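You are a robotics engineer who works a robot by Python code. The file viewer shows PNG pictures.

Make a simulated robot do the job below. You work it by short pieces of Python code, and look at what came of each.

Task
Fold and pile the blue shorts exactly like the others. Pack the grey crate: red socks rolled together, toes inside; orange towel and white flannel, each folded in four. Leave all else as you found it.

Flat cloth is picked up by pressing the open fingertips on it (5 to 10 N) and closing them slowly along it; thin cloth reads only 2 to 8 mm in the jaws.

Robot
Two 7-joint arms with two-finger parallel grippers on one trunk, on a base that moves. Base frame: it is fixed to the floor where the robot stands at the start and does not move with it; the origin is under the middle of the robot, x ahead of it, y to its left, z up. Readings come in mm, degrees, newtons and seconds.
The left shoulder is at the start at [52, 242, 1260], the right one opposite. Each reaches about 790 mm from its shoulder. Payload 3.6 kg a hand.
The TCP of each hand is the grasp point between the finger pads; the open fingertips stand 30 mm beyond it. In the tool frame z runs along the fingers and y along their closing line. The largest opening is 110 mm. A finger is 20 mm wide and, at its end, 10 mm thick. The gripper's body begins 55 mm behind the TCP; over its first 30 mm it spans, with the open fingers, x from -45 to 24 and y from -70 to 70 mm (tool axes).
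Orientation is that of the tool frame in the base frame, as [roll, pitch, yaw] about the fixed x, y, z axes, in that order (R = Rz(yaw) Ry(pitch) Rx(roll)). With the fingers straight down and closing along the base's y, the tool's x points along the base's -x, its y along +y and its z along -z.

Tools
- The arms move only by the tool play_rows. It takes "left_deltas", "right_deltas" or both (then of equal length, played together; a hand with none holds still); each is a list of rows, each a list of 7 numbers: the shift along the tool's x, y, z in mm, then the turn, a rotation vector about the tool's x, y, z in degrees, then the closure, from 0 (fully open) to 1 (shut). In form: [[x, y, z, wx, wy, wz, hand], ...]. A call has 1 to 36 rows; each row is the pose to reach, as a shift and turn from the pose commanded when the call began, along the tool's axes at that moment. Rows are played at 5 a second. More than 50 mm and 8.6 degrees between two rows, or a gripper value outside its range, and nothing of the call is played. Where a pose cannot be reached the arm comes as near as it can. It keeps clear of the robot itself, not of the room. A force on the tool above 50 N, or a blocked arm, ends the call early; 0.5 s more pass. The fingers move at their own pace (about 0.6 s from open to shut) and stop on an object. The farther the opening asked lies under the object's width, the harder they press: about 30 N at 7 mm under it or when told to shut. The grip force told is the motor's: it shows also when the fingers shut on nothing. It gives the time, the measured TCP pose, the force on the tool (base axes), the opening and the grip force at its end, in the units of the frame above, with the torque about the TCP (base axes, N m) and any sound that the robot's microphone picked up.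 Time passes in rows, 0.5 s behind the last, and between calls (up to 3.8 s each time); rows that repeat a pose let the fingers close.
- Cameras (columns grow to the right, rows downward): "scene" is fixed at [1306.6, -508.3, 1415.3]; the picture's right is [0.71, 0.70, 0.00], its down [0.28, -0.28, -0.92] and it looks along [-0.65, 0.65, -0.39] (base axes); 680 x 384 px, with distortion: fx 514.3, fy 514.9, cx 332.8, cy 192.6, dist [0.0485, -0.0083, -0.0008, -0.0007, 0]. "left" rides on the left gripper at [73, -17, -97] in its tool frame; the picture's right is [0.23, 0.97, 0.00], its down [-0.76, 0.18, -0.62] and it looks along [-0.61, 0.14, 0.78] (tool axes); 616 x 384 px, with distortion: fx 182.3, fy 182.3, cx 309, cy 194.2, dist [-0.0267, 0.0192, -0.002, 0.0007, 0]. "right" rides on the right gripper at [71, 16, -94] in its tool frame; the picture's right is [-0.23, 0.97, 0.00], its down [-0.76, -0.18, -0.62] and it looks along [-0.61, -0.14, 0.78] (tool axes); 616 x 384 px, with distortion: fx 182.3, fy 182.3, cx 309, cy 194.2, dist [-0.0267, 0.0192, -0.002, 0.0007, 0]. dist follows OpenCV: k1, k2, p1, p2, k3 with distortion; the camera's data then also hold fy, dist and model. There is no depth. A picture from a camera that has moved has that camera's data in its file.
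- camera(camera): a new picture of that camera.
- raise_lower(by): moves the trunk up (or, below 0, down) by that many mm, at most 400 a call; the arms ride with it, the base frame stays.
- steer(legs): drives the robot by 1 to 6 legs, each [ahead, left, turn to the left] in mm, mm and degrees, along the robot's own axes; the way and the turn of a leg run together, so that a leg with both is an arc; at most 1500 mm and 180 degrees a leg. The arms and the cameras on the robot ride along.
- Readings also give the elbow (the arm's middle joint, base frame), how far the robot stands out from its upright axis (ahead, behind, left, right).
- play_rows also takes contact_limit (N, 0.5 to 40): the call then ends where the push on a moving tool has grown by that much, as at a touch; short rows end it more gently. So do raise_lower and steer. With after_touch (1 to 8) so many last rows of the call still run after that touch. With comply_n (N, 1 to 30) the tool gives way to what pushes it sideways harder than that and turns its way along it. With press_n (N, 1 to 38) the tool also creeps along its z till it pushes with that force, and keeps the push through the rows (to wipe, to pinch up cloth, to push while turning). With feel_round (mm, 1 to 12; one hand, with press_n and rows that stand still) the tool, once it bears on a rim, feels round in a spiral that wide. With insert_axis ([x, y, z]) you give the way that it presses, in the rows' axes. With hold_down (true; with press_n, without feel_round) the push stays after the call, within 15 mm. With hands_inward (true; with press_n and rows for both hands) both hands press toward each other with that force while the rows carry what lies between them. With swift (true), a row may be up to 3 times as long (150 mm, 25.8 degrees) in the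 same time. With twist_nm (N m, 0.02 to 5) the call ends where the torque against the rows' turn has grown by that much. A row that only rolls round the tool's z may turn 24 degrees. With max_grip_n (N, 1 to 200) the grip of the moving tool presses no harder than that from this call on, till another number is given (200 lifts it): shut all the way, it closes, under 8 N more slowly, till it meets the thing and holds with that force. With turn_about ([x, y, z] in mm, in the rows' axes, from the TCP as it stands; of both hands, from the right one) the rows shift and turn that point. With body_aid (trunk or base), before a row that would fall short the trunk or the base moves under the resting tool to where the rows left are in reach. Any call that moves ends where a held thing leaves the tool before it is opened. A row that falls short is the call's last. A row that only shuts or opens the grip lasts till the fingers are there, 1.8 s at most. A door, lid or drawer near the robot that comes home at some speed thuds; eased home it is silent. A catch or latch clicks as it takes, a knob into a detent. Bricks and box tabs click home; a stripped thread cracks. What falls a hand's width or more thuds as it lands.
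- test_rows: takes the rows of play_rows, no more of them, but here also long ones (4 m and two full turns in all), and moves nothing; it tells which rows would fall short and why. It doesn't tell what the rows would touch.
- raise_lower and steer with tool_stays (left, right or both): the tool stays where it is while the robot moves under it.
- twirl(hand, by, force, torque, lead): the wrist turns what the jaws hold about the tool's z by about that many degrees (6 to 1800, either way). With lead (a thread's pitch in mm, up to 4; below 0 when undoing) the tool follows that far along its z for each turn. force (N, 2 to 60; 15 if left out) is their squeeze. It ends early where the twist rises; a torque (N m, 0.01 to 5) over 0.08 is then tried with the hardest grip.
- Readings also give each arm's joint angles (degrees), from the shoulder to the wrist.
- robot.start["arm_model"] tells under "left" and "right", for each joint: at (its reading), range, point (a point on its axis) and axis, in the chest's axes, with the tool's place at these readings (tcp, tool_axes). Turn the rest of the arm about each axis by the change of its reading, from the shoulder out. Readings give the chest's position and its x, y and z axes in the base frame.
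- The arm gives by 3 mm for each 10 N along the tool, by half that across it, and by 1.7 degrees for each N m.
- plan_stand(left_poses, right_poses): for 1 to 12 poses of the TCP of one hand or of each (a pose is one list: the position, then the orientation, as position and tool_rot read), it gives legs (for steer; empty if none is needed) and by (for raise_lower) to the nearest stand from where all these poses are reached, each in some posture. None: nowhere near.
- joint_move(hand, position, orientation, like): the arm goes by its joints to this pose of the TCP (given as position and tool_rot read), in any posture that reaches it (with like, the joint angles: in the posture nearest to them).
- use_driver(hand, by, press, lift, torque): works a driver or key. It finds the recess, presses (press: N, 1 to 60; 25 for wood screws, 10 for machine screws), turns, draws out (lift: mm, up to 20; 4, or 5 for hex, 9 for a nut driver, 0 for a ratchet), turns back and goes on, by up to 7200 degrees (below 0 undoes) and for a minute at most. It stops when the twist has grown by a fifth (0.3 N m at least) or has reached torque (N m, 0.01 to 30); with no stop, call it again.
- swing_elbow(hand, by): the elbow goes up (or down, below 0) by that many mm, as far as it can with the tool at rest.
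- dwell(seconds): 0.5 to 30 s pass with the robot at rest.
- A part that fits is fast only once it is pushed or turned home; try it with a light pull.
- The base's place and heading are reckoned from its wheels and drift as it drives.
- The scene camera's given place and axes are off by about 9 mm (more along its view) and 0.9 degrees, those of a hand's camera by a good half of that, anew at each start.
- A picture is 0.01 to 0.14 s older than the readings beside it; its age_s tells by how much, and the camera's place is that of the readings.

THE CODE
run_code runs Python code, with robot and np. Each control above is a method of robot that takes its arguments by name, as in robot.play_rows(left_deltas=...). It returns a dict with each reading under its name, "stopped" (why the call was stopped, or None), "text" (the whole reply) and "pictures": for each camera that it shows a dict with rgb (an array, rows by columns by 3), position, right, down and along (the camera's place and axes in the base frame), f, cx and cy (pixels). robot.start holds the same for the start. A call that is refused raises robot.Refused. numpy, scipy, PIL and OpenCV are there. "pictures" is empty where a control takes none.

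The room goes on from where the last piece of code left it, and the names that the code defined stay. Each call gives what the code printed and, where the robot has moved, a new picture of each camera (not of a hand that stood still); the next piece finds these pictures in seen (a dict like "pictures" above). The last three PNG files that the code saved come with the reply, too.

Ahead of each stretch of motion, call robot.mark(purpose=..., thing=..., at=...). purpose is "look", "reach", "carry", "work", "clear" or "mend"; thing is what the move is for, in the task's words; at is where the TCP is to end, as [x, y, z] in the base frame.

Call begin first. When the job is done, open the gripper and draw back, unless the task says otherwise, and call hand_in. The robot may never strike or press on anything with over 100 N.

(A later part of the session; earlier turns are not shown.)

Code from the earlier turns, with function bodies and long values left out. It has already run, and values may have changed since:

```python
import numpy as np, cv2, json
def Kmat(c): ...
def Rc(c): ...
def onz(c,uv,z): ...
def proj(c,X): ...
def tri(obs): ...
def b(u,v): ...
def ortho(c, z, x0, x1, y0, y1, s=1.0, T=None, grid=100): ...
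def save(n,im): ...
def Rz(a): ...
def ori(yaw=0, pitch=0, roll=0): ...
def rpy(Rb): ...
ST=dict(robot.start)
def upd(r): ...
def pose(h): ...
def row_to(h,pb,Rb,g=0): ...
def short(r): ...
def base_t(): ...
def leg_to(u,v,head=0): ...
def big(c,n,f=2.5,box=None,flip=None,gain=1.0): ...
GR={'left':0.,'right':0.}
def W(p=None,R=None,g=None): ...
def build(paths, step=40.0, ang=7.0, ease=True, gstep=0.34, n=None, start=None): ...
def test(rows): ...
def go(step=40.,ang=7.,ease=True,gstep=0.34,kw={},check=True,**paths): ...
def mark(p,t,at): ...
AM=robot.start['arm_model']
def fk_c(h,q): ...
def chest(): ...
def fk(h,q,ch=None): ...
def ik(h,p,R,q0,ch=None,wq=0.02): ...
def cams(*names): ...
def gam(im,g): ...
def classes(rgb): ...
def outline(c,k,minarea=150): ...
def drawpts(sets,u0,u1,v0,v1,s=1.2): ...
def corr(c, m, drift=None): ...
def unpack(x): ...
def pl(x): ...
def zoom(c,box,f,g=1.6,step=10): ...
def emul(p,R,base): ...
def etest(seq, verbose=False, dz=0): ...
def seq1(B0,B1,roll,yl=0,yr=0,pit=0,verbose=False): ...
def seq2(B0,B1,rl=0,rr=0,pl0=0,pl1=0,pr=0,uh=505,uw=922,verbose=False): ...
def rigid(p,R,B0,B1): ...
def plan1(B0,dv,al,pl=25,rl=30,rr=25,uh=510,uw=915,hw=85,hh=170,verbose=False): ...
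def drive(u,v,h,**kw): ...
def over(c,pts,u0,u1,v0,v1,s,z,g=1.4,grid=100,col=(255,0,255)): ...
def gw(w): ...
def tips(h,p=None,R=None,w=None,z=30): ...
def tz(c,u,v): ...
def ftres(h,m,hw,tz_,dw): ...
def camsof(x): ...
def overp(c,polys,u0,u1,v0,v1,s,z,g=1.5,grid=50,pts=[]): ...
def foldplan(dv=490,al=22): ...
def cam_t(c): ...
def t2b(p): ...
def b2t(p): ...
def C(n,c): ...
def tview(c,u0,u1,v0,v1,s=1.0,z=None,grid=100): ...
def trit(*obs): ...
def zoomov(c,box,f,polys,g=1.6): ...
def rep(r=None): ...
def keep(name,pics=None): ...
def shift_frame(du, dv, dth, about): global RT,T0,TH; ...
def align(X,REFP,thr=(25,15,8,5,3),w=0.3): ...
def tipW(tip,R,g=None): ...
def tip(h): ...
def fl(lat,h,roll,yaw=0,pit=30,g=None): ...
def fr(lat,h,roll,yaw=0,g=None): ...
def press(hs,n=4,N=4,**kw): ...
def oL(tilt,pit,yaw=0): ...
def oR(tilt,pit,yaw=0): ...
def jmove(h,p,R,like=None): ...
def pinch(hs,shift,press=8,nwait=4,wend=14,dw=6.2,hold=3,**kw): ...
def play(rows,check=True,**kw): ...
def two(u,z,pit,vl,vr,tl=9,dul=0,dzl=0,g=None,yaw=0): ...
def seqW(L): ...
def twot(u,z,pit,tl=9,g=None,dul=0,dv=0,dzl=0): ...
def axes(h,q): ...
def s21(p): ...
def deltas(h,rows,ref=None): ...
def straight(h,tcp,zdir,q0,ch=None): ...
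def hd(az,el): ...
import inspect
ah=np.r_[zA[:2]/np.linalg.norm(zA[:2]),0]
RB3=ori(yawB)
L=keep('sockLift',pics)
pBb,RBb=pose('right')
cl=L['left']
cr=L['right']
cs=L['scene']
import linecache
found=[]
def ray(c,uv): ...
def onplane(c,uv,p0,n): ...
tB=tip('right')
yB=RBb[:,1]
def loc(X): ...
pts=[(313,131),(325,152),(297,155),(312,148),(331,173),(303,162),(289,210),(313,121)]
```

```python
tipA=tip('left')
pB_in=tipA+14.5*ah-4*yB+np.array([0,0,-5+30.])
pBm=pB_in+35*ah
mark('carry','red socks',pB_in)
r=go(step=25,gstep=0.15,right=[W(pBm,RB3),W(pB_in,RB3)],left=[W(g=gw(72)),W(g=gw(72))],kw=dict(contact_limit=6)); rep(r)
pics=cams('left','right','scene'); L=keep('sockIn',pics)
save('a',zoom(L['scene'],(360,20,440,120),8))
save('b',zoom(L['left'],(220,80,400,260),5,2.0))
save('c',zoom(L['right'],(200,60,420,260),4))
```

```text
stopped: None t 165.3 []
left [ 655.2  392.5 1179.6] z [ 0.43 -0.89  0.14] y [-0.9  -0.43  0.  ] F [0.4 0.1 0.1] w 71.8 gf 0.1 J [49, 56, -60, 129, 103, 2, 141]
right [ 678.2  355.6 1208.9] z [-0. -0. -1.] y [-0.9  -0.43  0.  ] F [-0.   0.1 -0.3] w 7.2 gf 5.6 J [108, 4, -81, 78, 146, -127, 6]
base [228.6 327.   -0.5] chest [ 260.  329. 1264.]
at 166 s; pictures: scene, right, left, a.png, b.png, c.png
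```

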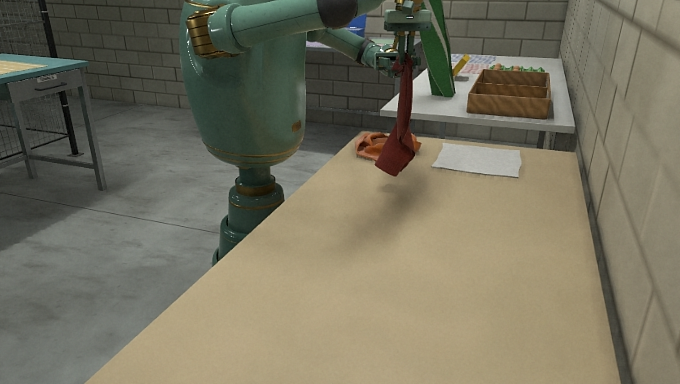

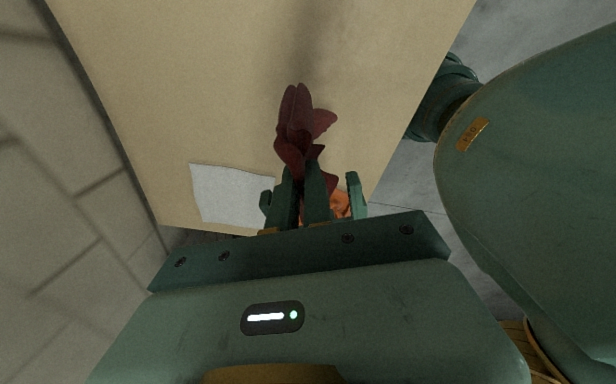

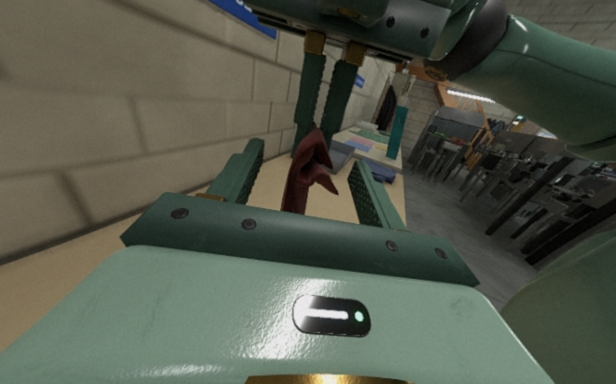

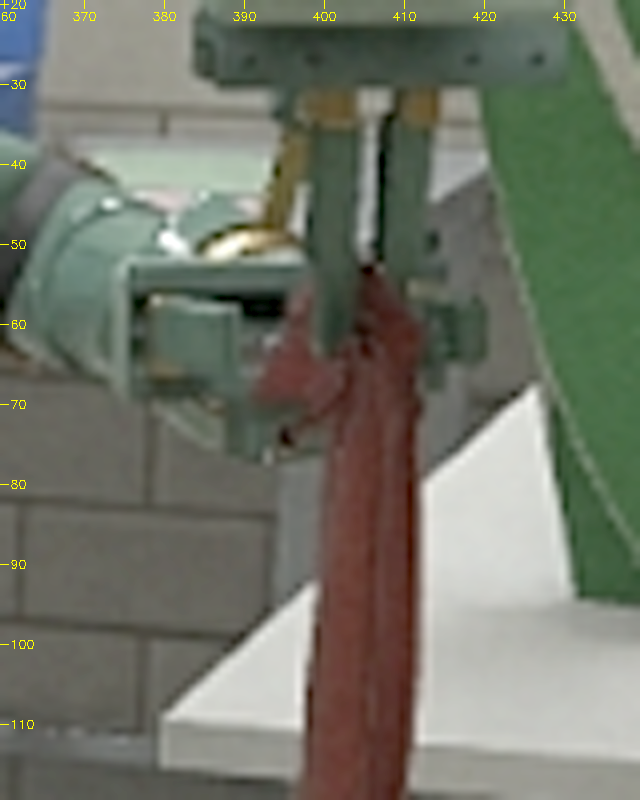

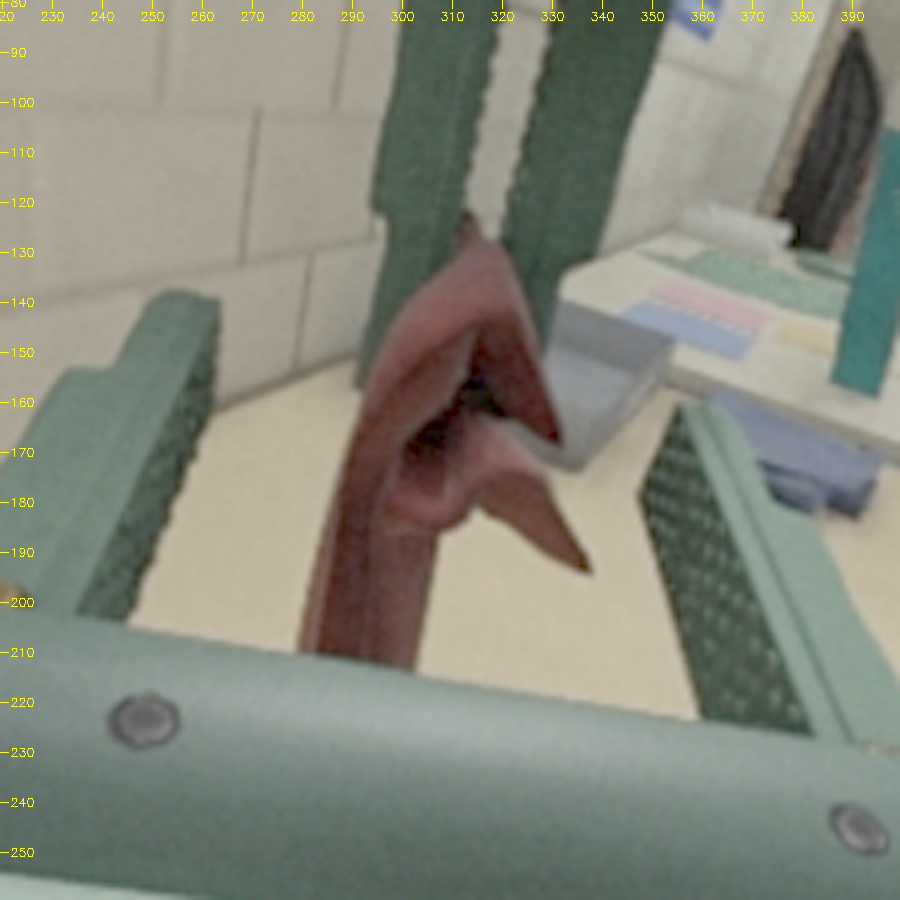

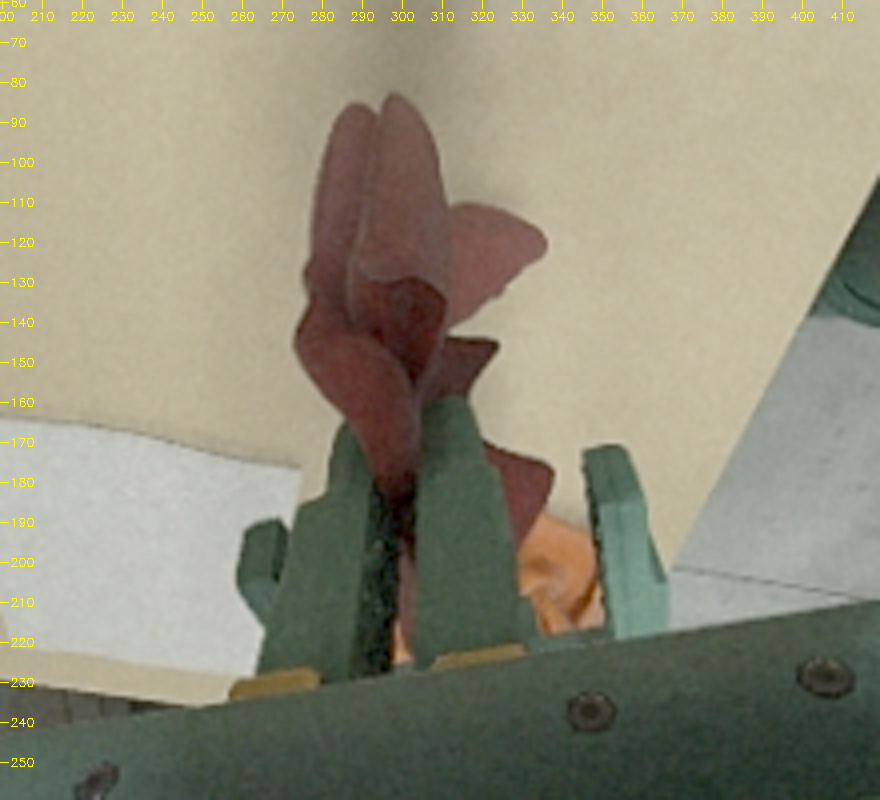

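```python
tB2=tip('right'); cl2=L['left']; cl1=dict(cl); cl1['position']=np.array(cl['position'])+(tB2-tB)
pAa,RAa=pose('left')
for nm,a,b in [('up arch',(313.5,133),(315,143)),('up toe',(325.3,152),(331.5,168.3)),('low toe',(331,173),(338,194.5)),('low arch',(317,155),(318,174)),('low fold',(306,164),(305,186)),('stepL',(299,120),(294,121)),('stepR',(330,126.5),(339,131)),('peak',(312.5,120),(313,121.5))]:
    X,e=trit((cl1,a),(cl2,b)); print(nm,(RAa.T@(X-pAa)).round(1),e)
cr2=L['right']
# A's fingertip corners seen by the right camera vs told
print(proj(cr2,np.array(tips('left')).reshape(-1,3)).round(1))
print((RAa.T@(np.array(tips('right')).reshape(-1,3)-pAa).T).T.round(1))
```

```text
up arch [ 33.5  -3.  -16.6] [[-1.0, 0.2], [1.6, -0.3]]
up toe [ 8.1 16.5  9.6] [[-0.8, 0.3], [1.2, -0.5]]
low toe [-19.5  32.   18.3] [[-0.8, 0.3], [1.2, -0.4]]
low arch [ 9.8  6.1 -4.9] [[-1.5, 0.1], [2.2, -0.1]]
low fold [-2.  -0.7 -4.2] [[-0.3, -0.0], [0.4, 0.0]]
stepL [ 40.2 -15.7 -13.6] [[0.0, 0.0], [-0.0, -0.0]]
stepR [24.5 20.1 41.6] [[-0.2, 0.5], [0.3, -0.6]]
peak [31.2 -2.5 25.9] [[-0.8, 0.3], [1.2, -0.4]]
[[351.5 171.9]
 [356.2 187.7]
 [368.8 185.5]
 [363.  169.7]
 [274.6 186.8]
 [272.3 202.9]
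 [261.5 204.8]
 [264.7 188.7]]
[[ -5.5  -1.2  32.8]
 [ -8.4  -1.2  52.6]
 [ -8.4   8.8  52.6]
 [ -5.5   8.8  32.8]
 [ -5.5  -8.4  32.8]
 [ -8.4  -8.4  52.6]
 [ -8.4 -18.4  52.6]
 [ -5.5 -18.4  32.8]]
at 166 s; pictures: none, as the robot has not moved
```

```python
mark('reach','red socks',pAa)
p,R=pose('left')
rows={'left':[(p,R,gw(w)) for w in (54,38,28,20,12,0,0,0)]}
r=play(rows,check=False); rep(r)
pics=cams('left','right','scene'); L=keep('sockA',pics)
save('a',zoom(L['scene'],(360,20,440,120),8))
save('b',zoom(L['left'],(220,80,400,260),5,2.0))
save('c',zoom(L['right'],(200,60,420,260),4))
```

```text
stopped: None t 173.2 []
left [ 655.   392.8 1179.9] z [ 0.43 -0.89  0.14] y [-0.9  -0.43 -0.01] F [-0.7 -0.1  0.3] w 6.8 gf 14.6 J [48, 56, -60, 129, 103, 2, 141]
right [ 678.5  355.4 1208.9] z [-0. -0. -1.] y [-0.9  -0.43  0.  ] F [ 0.6  0.4 -0.2] w 7.2 gf 5.0 J [108, 4, -81, 79, 146, -127, 6]
base [228.6 327.   -0.5] chest [ 260.  329. 1264.]
at 173 s; pictures: scene, left, a.png, b.png, c.png
```

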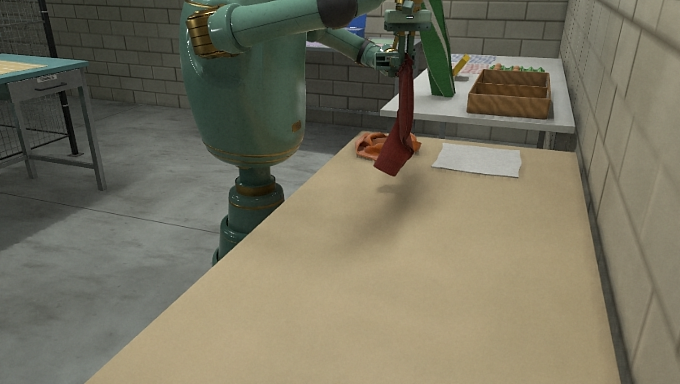

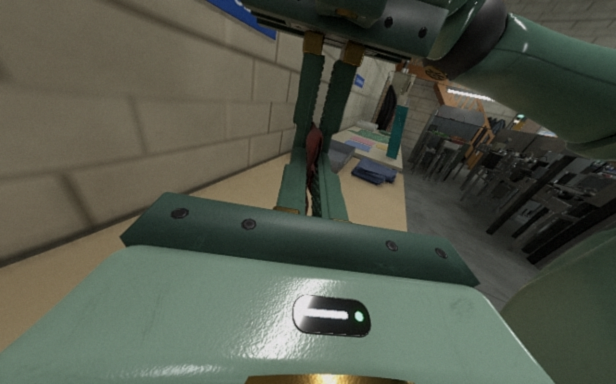

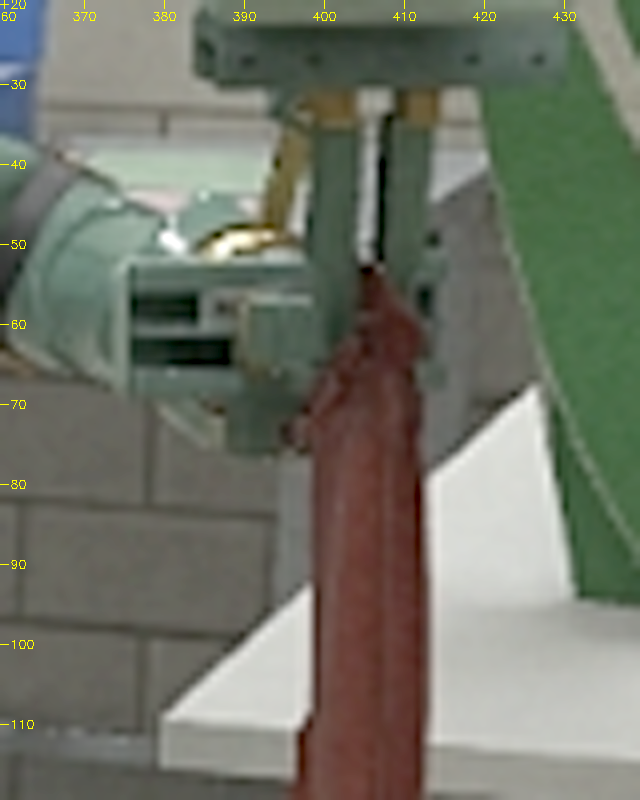

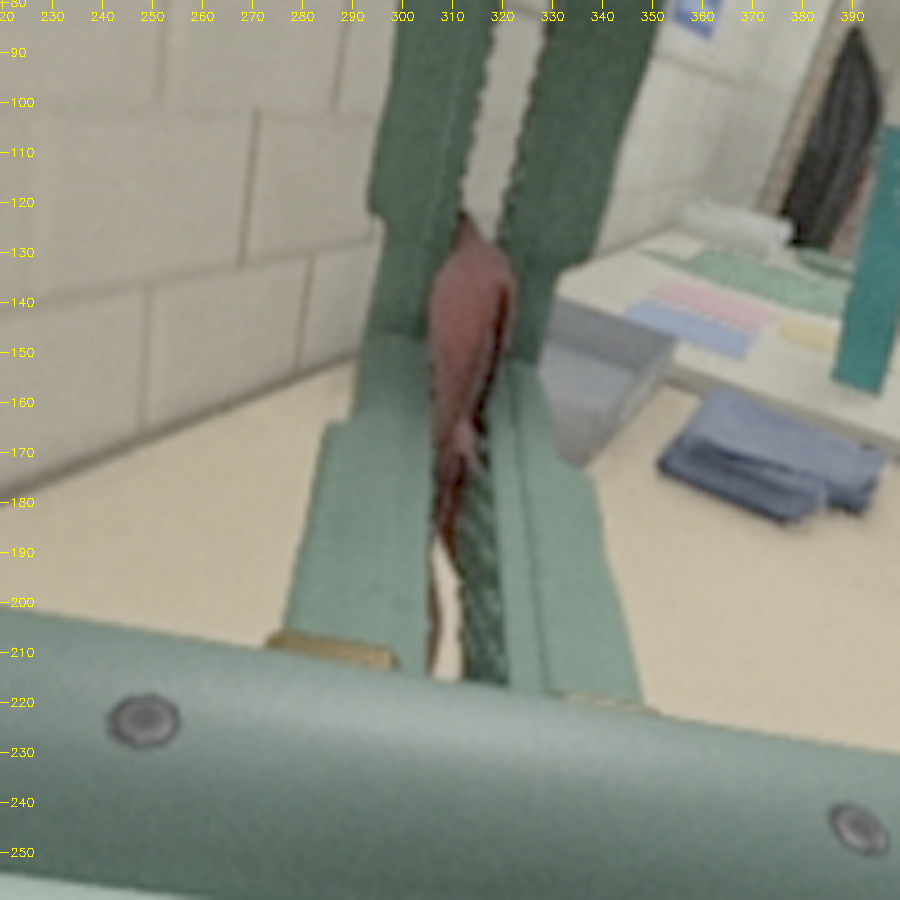

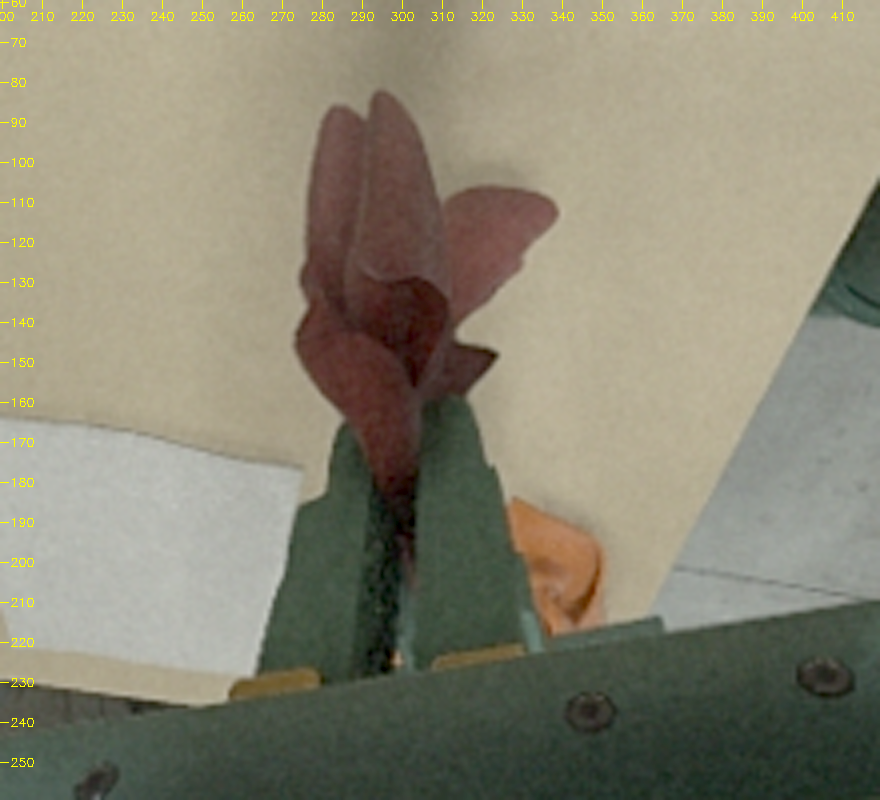

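```python
pB,_=pose('right')
pW=pB+np.array([0,0,62])+28*ah
rows=build({'right':[W(pB+[0,0,3],RB3,gw(22)),W(pB+[0,0,38]+4*ah,RB3,gw(30)),W(pW,RB3,gw(90))]},step=25,gstep=0.14)
print(len(rows['right']),test(rows))
print(AM['left']['range'],AM['right']['range'])
```

```text
8 every row is in reach
[[-66.0, 170.0], [-23.0, 147.0], [-147.0, 147.0], [2.0, 144.0], [-164.0, 164.0], [-164.0, 164.0], [-172.0, 172.0]] [[-66.0, 170.0], [-23.0, 147.0], [-147.0, 147.0], [2.0, 144.0], [-164.0, 164.0], [-164.0, 164.0], [-172.0, 172.0]]
at 173 s; pictures: scene
```

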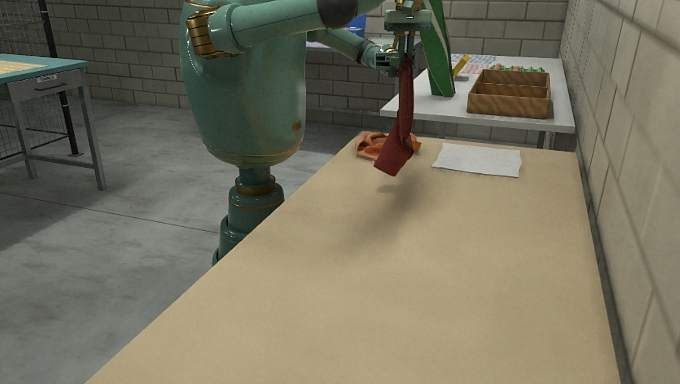

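```python
mark('clear','red socks',pW)
r=play(rows); rep(r)
pics=cams('left','right','scene'); L=keep('sockA2',pics)
save('a',zoom(L['scene'],(350,30,450,190),6))
save('b',zoom(L['left'],(220,80,400,260),5,2.0))
save('c',zoom(L['right'],(200,60,420,260),4))
```

```text
stopped: None t 175.2 []
left [ 655.1  392.9 1179.7] z [ 0.43 -0.89  0.14] y [-0.9  -0.43 -0.01] F [ 0.  -0.1  0.1] w 6.8 gf 14.7 J [48, 56, -60, 129, 103, 2, 141]
right [ 691.   329.8 1270.9] z [-0.  0. -1.] y [-0.9  -0.43  0.  ] F [-0.2  0.1 -0.2] w 90.4 gf 0.1 J [116, 6, -82, 72, 156, -134, 3]
base [228.6 327.   -0.5] chest [ 260.  329. 1264.]
at 175 s; pictures: scene, right, a.png, b.png, c.png
```

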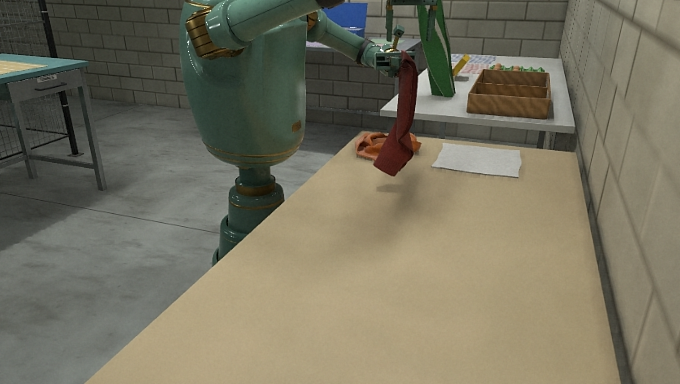

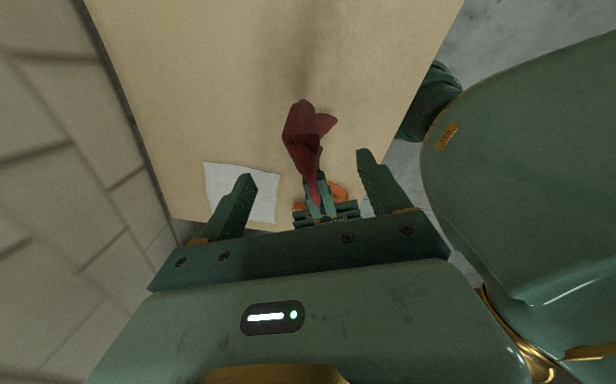

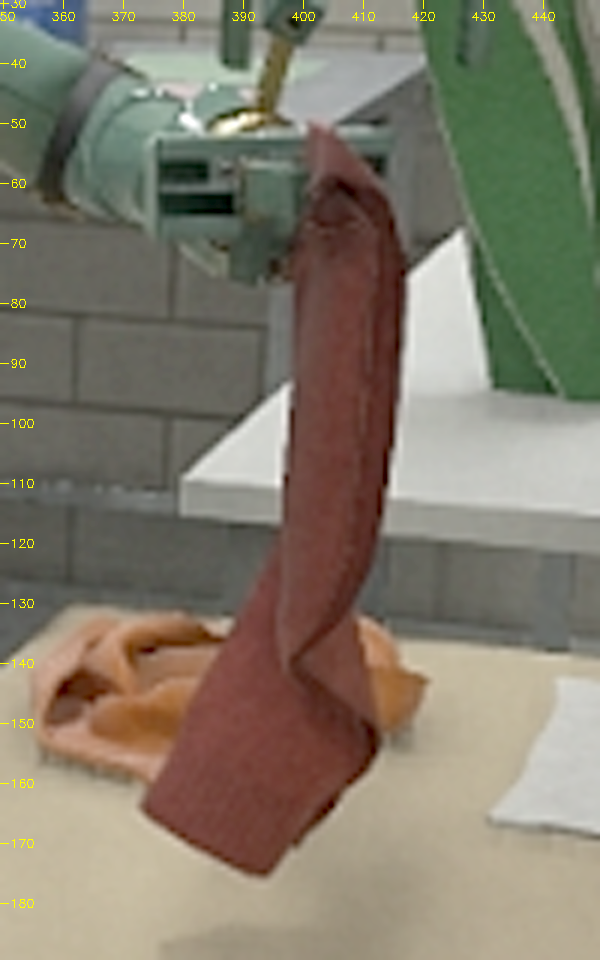

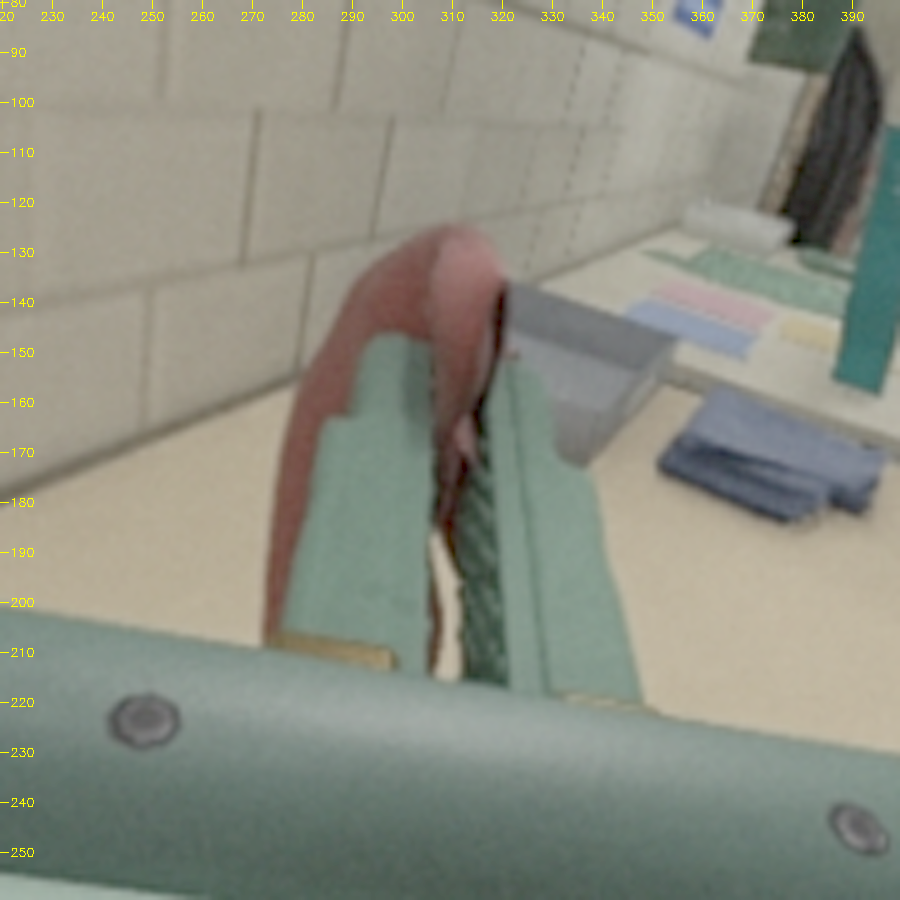

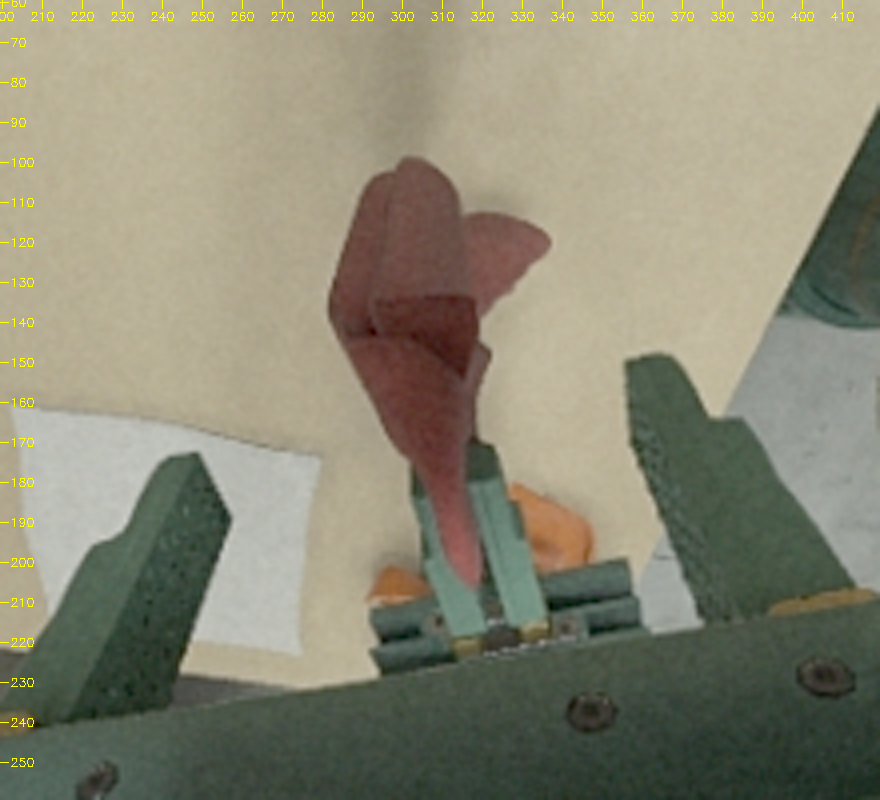

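```python
pA0,RA0=pose('left'); qA0=np.array(ST['left_joint angles']); print(qA0)
def wind_target(q5,q7):
    q=qA0.copy(); q[4]=q5; q[5]=0; q[6]=q7
    p0,R0,_=fk('left',qA0); p1,R1,_=fk('left',q)
    dR=R0.T@R1; u,s,vt=np.linalg.svd(dR); dR=u@vt
    return pA0+(p1-p0), RA0@dR, q
for q5,q7 in [(20,44),(-70,-62),(-160,-168)]:
    p,R,q=wind_target(q5,q7); print(p.round(1),R[:,2].round(2),R[:,0].round(2))
p,R,q=wind_target(20,44)
mark('work','red socks',p)
r=jmove('left',p,R,q); rep(r)
def look3(tag,sb=(350,30,450,190)):
    global L
    pics=cams('left','right','scene'); L=keep(tag,pics)
    save('a',zoom(L['scene'],sb,6))
    save('b',zoom(L['left'],(200,60,420,260),4,2.0))
    save('c',zoom(L['right'],(220,70,400,240),5))
look3('wind1')
```

```text
[ 48.3  55.6 -59.6 128.9 102.6   1.6 140.6]
[ 652.7  391.2 1176. ] [ 0.41 -0.9   0.12] [ 0.06 -0.11 -0.99]
[ 652.8  391.3 1175.9] [ 0.41 -0.9   0.12] [-0.31 -0.01  0.95]
[ 652.9  391.3 1176.1] [ 0.41 -0.9   0.12] [ 0.53  0.13 -0.84]
Traceback (most recent call last):
  File "code104", line 11, in <module>
    r=jmove('left',p,R,q); rep(r)
  File "code51", line 5, in jmove
    r=robot.joint_move(**kw); upd(r); return r
Refused: it found no way there; nothing moved
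at 175 s; pictures: scene
```

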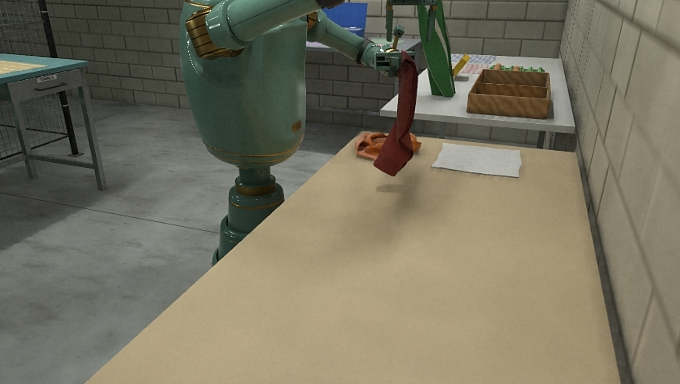

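```python
for tot in (180,360,480,540,570):
    n=int(np.ceil(tot/20))
    t=robot.test_rows(left_deltas=[[0,0,0,0,0,tot*(i+1)/n,1] for i in range(n)])['text']
    print(tot,t)
print(ST['left_elbow'] if 'left_elbow' in ST else [k for k in ST])
```

```text
180 every row is in reach
360 every row is in reach
Traceback (most recent call last):
  File "code105", line 3, in <module>
    t=robot.test_rows(left_deltas=[[0,0,0,0,0,tot*(i+1)/n,1] for i in range(n)])['text']
      ~~~~~~~~~~~~~~~^^^^^^^^^^^^^^^^^^^^^^^^^^^^^^^^^^^^^^^^^^^^^^^^^^^^^^^^^^^
Refused: 420.0 is not a number from -400 to 400
at 175 s; pictures: scene
```

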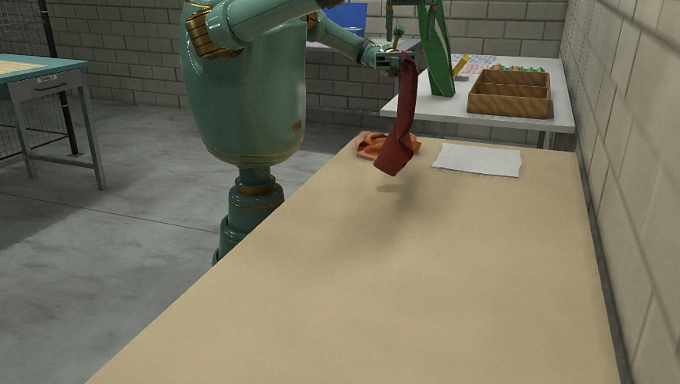

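```python
def wrap(a): return (a+180)%360-180
for tot in (480,520,560,600):
    n=int(np.ceil(tot/20))
    t=robot.test_rows(left_deltas=[[0,0,0,0,0,float(wrap(tot*(i+1)/n)),1] for i in range(n)])['text']
    print(tot,n,t)
print([k for k in ST])
```

```text
480 24 left hand would fall short: row 9, 10, 11, 12, 13 (row 9: joint 5, 7 at its end (1 is at the shoulder); short by 2.0 mm and 86.0 degrees; another posture of the arm reaches the last pose; with body_aid the robot looks for a place from which the rows are in reach)
520 26 left hand would fall short: row 9, 10, 11, 12, 13 (row 9: joint 5, 7 at its end (1 is at the shoulder); short by 2.0 mm and 86.0 degrees; another posture of the arm reaches the last pose; with body_aid the robot looks for a place from which the rows are in reach)
560 28 left hand would fall short: row 9, 10, 11, 12, 13, 27, 28 (row 9: joint 5, 7 at its end (1 is at the shoulder); short by 2.0 mm and 86.0 degrees; another posture of the arm reaches the last pose; with body_aid the robot looks for a place from which the rows are in reach)
600 30 left hand would fall short: row 9, 10, 11, 12, 13, 27, 28, 29, 30 (row 9: joint 5, 7 at its end (1 is at the shoulder); short by 2.0 mm and 86.0 degrees; another posture of the arm reaches the last pose; with body_aid the robot looks for a place from which the rows are in reach)
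['stopped', 'text', 't', 'left_position', 'left_tool_rot', 'left_wrist_force', 'left_torque', 'left_grip_width', 'left_gripper_force', 'left_joint angles', 'left_elbow', 'right_position', 'right_tool_rot', 'right_wrist_force', 'right_torque', 'right_grip_width', 'right_gripper_force', 'right_joint angles', 'right_elbow', 'trunk travel left (down, up)', 'robot x, y, heading', 'stands out', 'chest position', 'chest axes', 'pictures', 'arm_model', "right joints allow a turn about the tool's z of", "left joints allow a turn about the tool's z of", 'left_mean force', 'right_mean force', 'right_still pressing with', 'right hand out of reach, approached as far as the arm can']
at 175 s; pictures: scene
```

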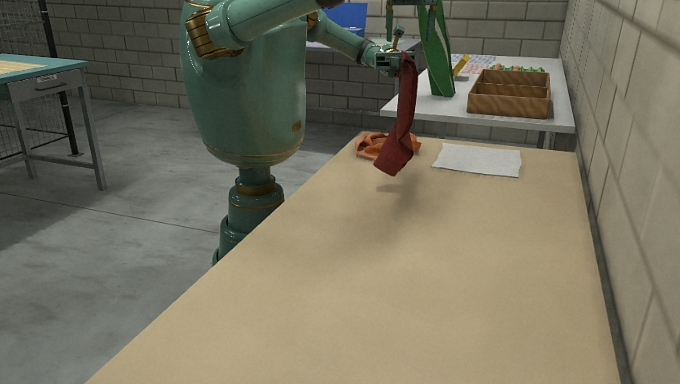

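```python
def look3(tag,sb=(350,30,450,190)):
    global L
    pics=cams('left','right','scene'); L=keep(tag,pics)
    save('a',zoom(L['scene'],sb,6))
    save('b',zoom(L['left'],(200,60,420,260),4,2.0))
    save('c',zoom(L['right'],(220,70,400,240),5))
def roll(h,tot,per=15.,g=None,**kw):
    n=int(np.ceil(abs(tot)/per))+1; w=np.ones(n); w[0]=0.5; w[-1]=0.5; a=np.cumsum(w)/w.sum()*tot
    g=GR[h] if g is None else g
    r=robot.play_rows(**{h+'_deltas':[[0,0,0,0,0,float(x),g] for x in a]},**kw); upd(r); return r
mark('work','red socks',pA0)
r=roll('left',180); rep(r); print(r['text'])
look3('wind1')
```

```text
stopped: None t 178.2 []
left [ 655.   392.4 1179.5] z [ 0.43 -0.89  0.14] y [0.9  0.43 0.01] F [ 0.3 -0.   0.2] w 6.1 gf 13.0 J [46, 55, -57, 129, 18, -1, 46]
right [ 690.8  329.8 1270.9] z [-0.  0. -1.] y [-0.9  -0.43  0.  ] F [-0.2  0.2  0.1] w 90.4 gf 0.1 J [116, 6, -82, 72, 157, -134, 3]
base [228.6 327.   -0.5] chest [ 260.  329. 1263.]
t: 178.2
left_position: [428.4, 641.6, 1179.5]
left_tool_rot: [3.0, 81.7, -36.4]
left_wrist_force: [0.3, 0.1, 0.2]
left_torque: [-0.01, 0.06, -0.05]
left_grip_width: 6.1
left_gripper_force: 13.0
left_joint angles: [46.3, 54.8, -57.1, 129.0, 18.0, -0.6, 45.6]
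left_elbow: [44.8, 924.0, 1121.9]
right_position: [487.3, 600.0, 1270.9]
right_tool_rot: [179.8, 0.2, -39.3]
right_wrist_force: [-0.3, 0.1, 0.1]
right_torque: [-0.01, -0.04, 0.0]
right_grip_width: 90.4
right_gripper_force: 0.1
right_joint angles: [115.6, 5.8, -81.9, 72.1, 156.7, -133.6, 3.4]
right_elbow: [482.0, 323.0, 1375.9]
left joints allow a turn about the tool's z of: [330.0, -270.0]
trunk travel left (down, up): [-377.0, 386.0]
robot x, y, heading: [69.6, 402.1, 24.5]
stands out: [530.0, 320.0, 560.0, 310.0]
chest position: [97.2, 417.2, 1263.4]
chest axes: [[0.9068, 0.4123, -0.0879], [-0.4139, 0.9103, -0.0001], [0.0799, 0.0365, 0.9961]]
at 179 s; pictures: scene, left, a.png, b.png, c.png
```

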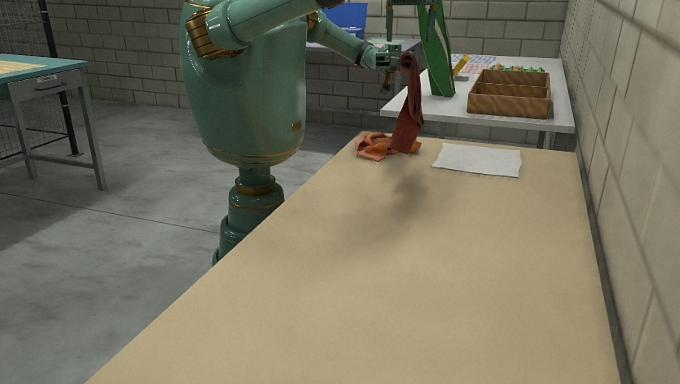

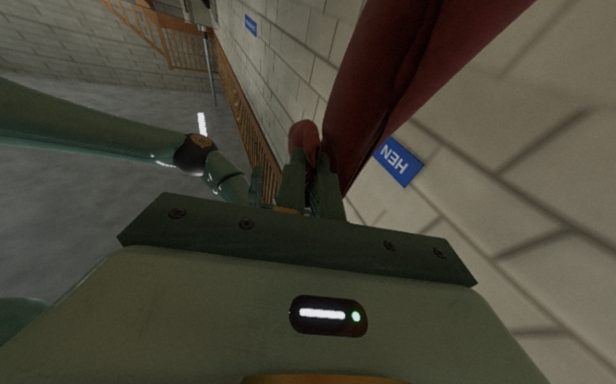

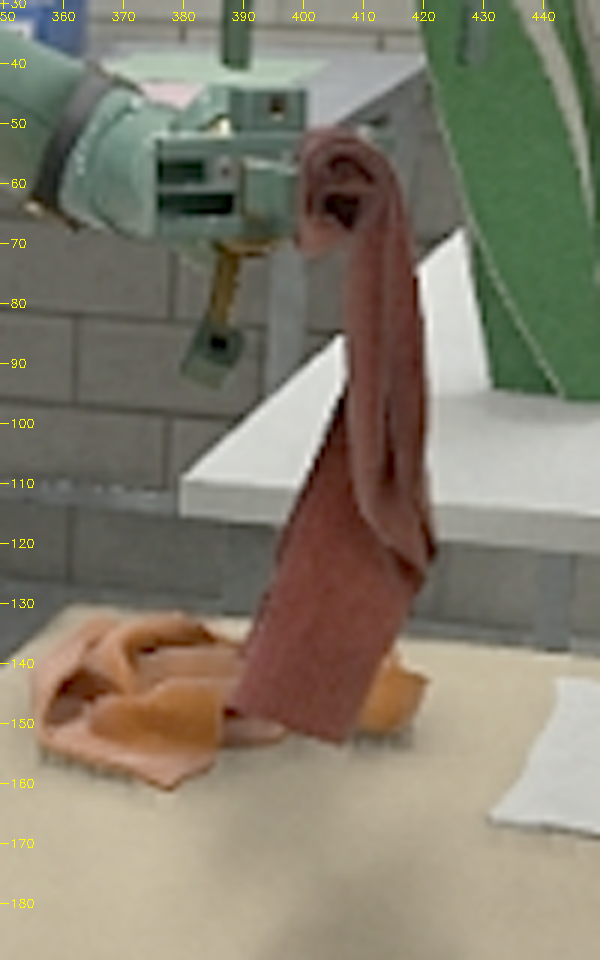

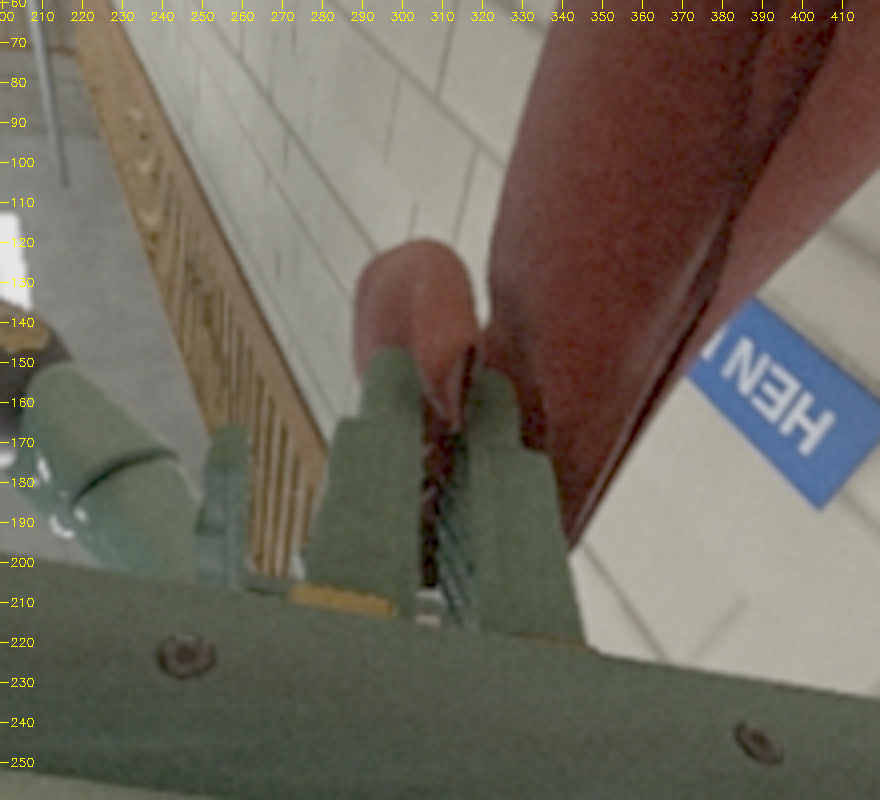

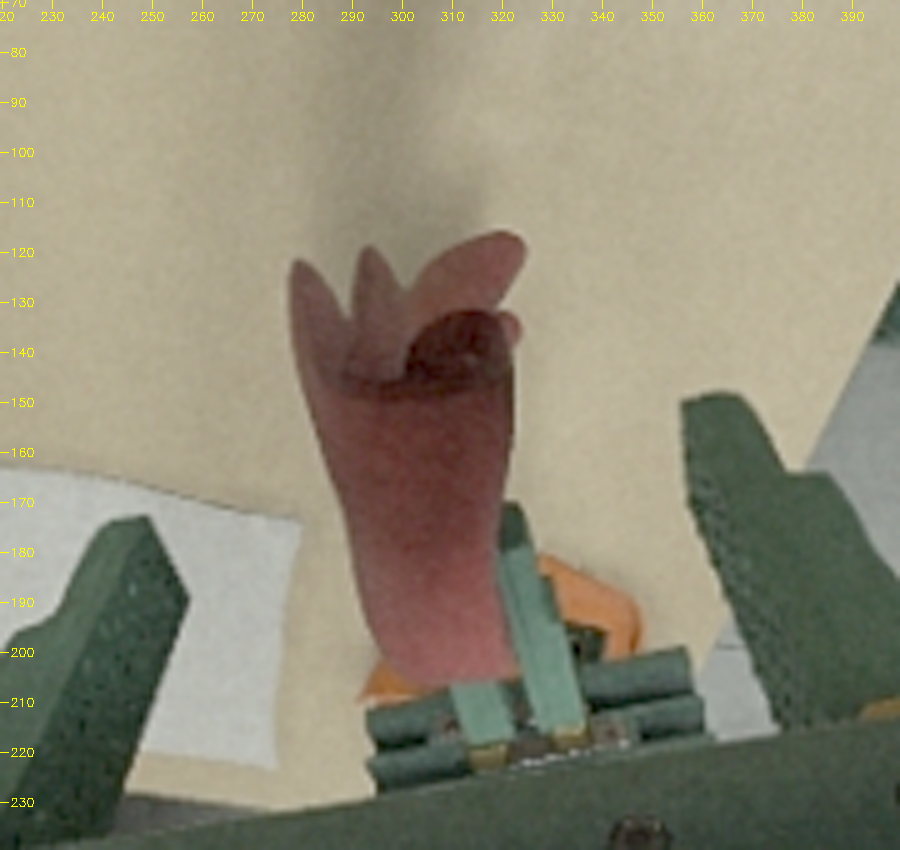

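```python
r=roll('left',180); rep(r)
look3('wind2')
```

```text
stopped: None t 182.6 []
left [ 655.   392.9 1179.5] z [ 0.43 -0.89  0.14] y [-0.9  -0.43 -0.01] F [ 0.1 -0.2  0.4] w 5.2 gf 29.9 J [48, 56, -59, 129, -70, -1, -45]
right [ 691.   329.9 1270.9] z [-0.  0. -1.] y [-0.9  -0.43  0.  ] F [-0.1  0.2  0.1] w 90.4 gf 0.0 J [116, 6, -82, 72, 157, -134, 3]
base [228.6 327.   -0.5] chest [ 260.  329. 1264.]
at 183 s; pictures: scene, left, a.png, b.png, c.png
```

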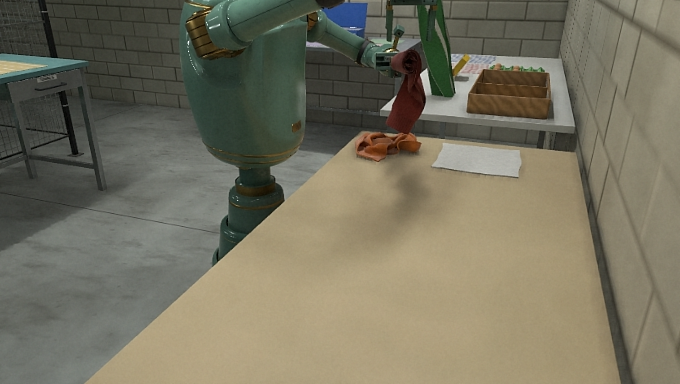

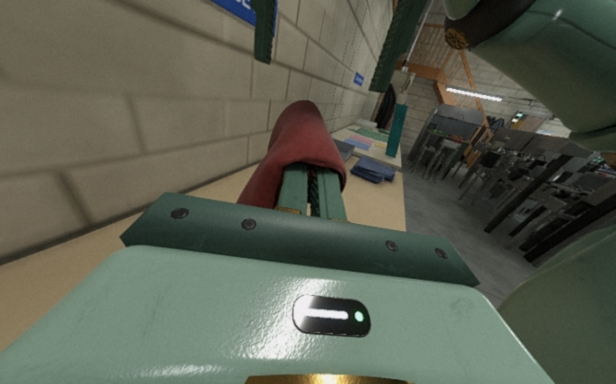

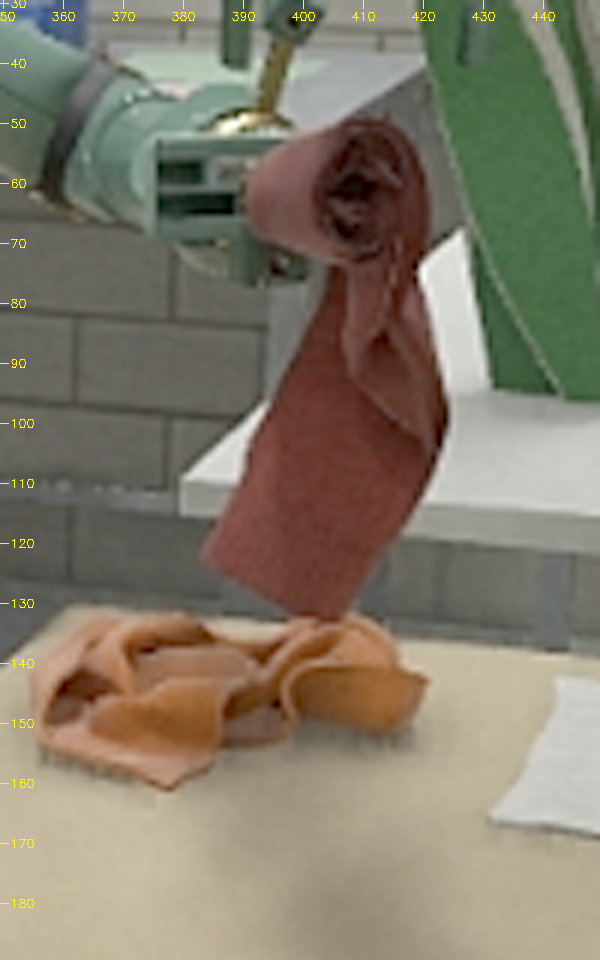

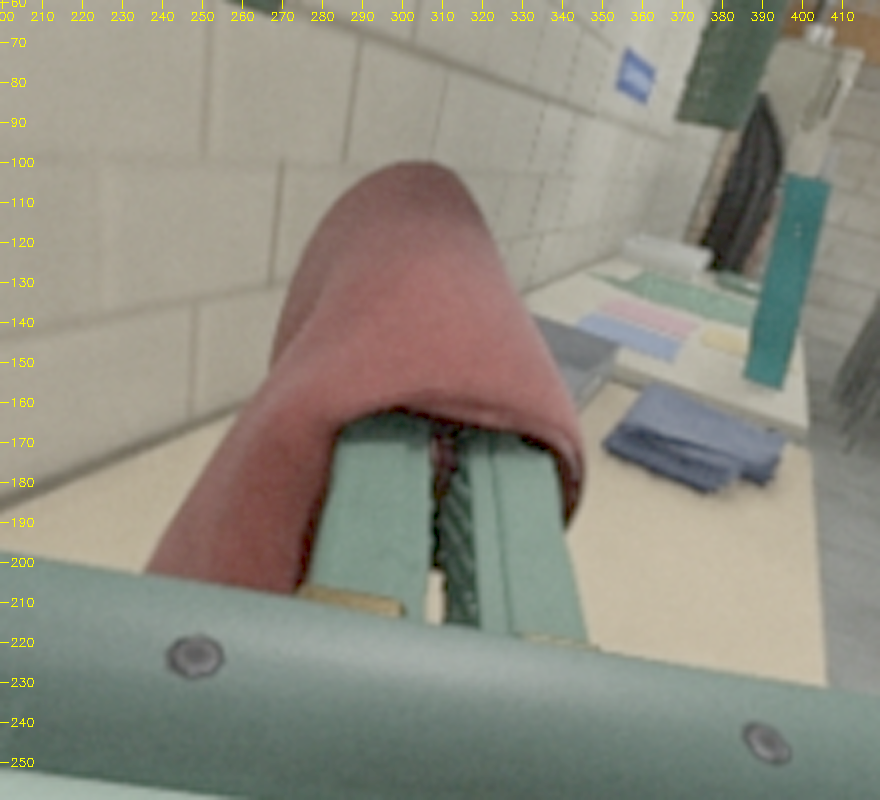

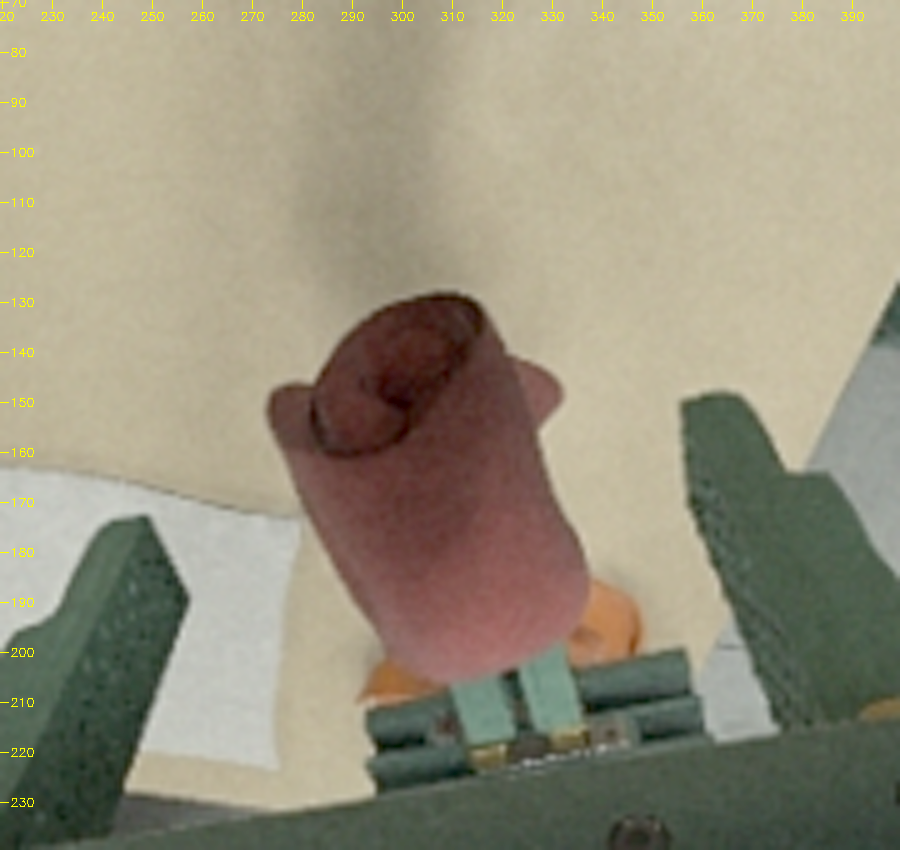

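```python
r=roll('left',120); rep(r)
look3('wind3')
```

```text
stopped: None t 188.2 []
left [ 654.9  392.4 1180.1] z [ 0.42 -0.9   0.15] y [ 0.51  0.1  -0.85] F [0.4 0.  0. ] w 4.9 gf 30.0 J [47, 55, -58, 129, -137, 0, -99]
right [ 690.8  329.8 1271. ] z [-0.  0. -1.] y [-0.9  -0.43  0.  ] F [0.2 0.4 0. ] w 90.4 gf 0.1 J [116, 6, -82, 72, 157, -134, 3]
base [228.6 327.   -0.5] chest [ 260.  329. 1263.]
at 189 s; pictures: scene, left, a.png, b.png, c.png
```

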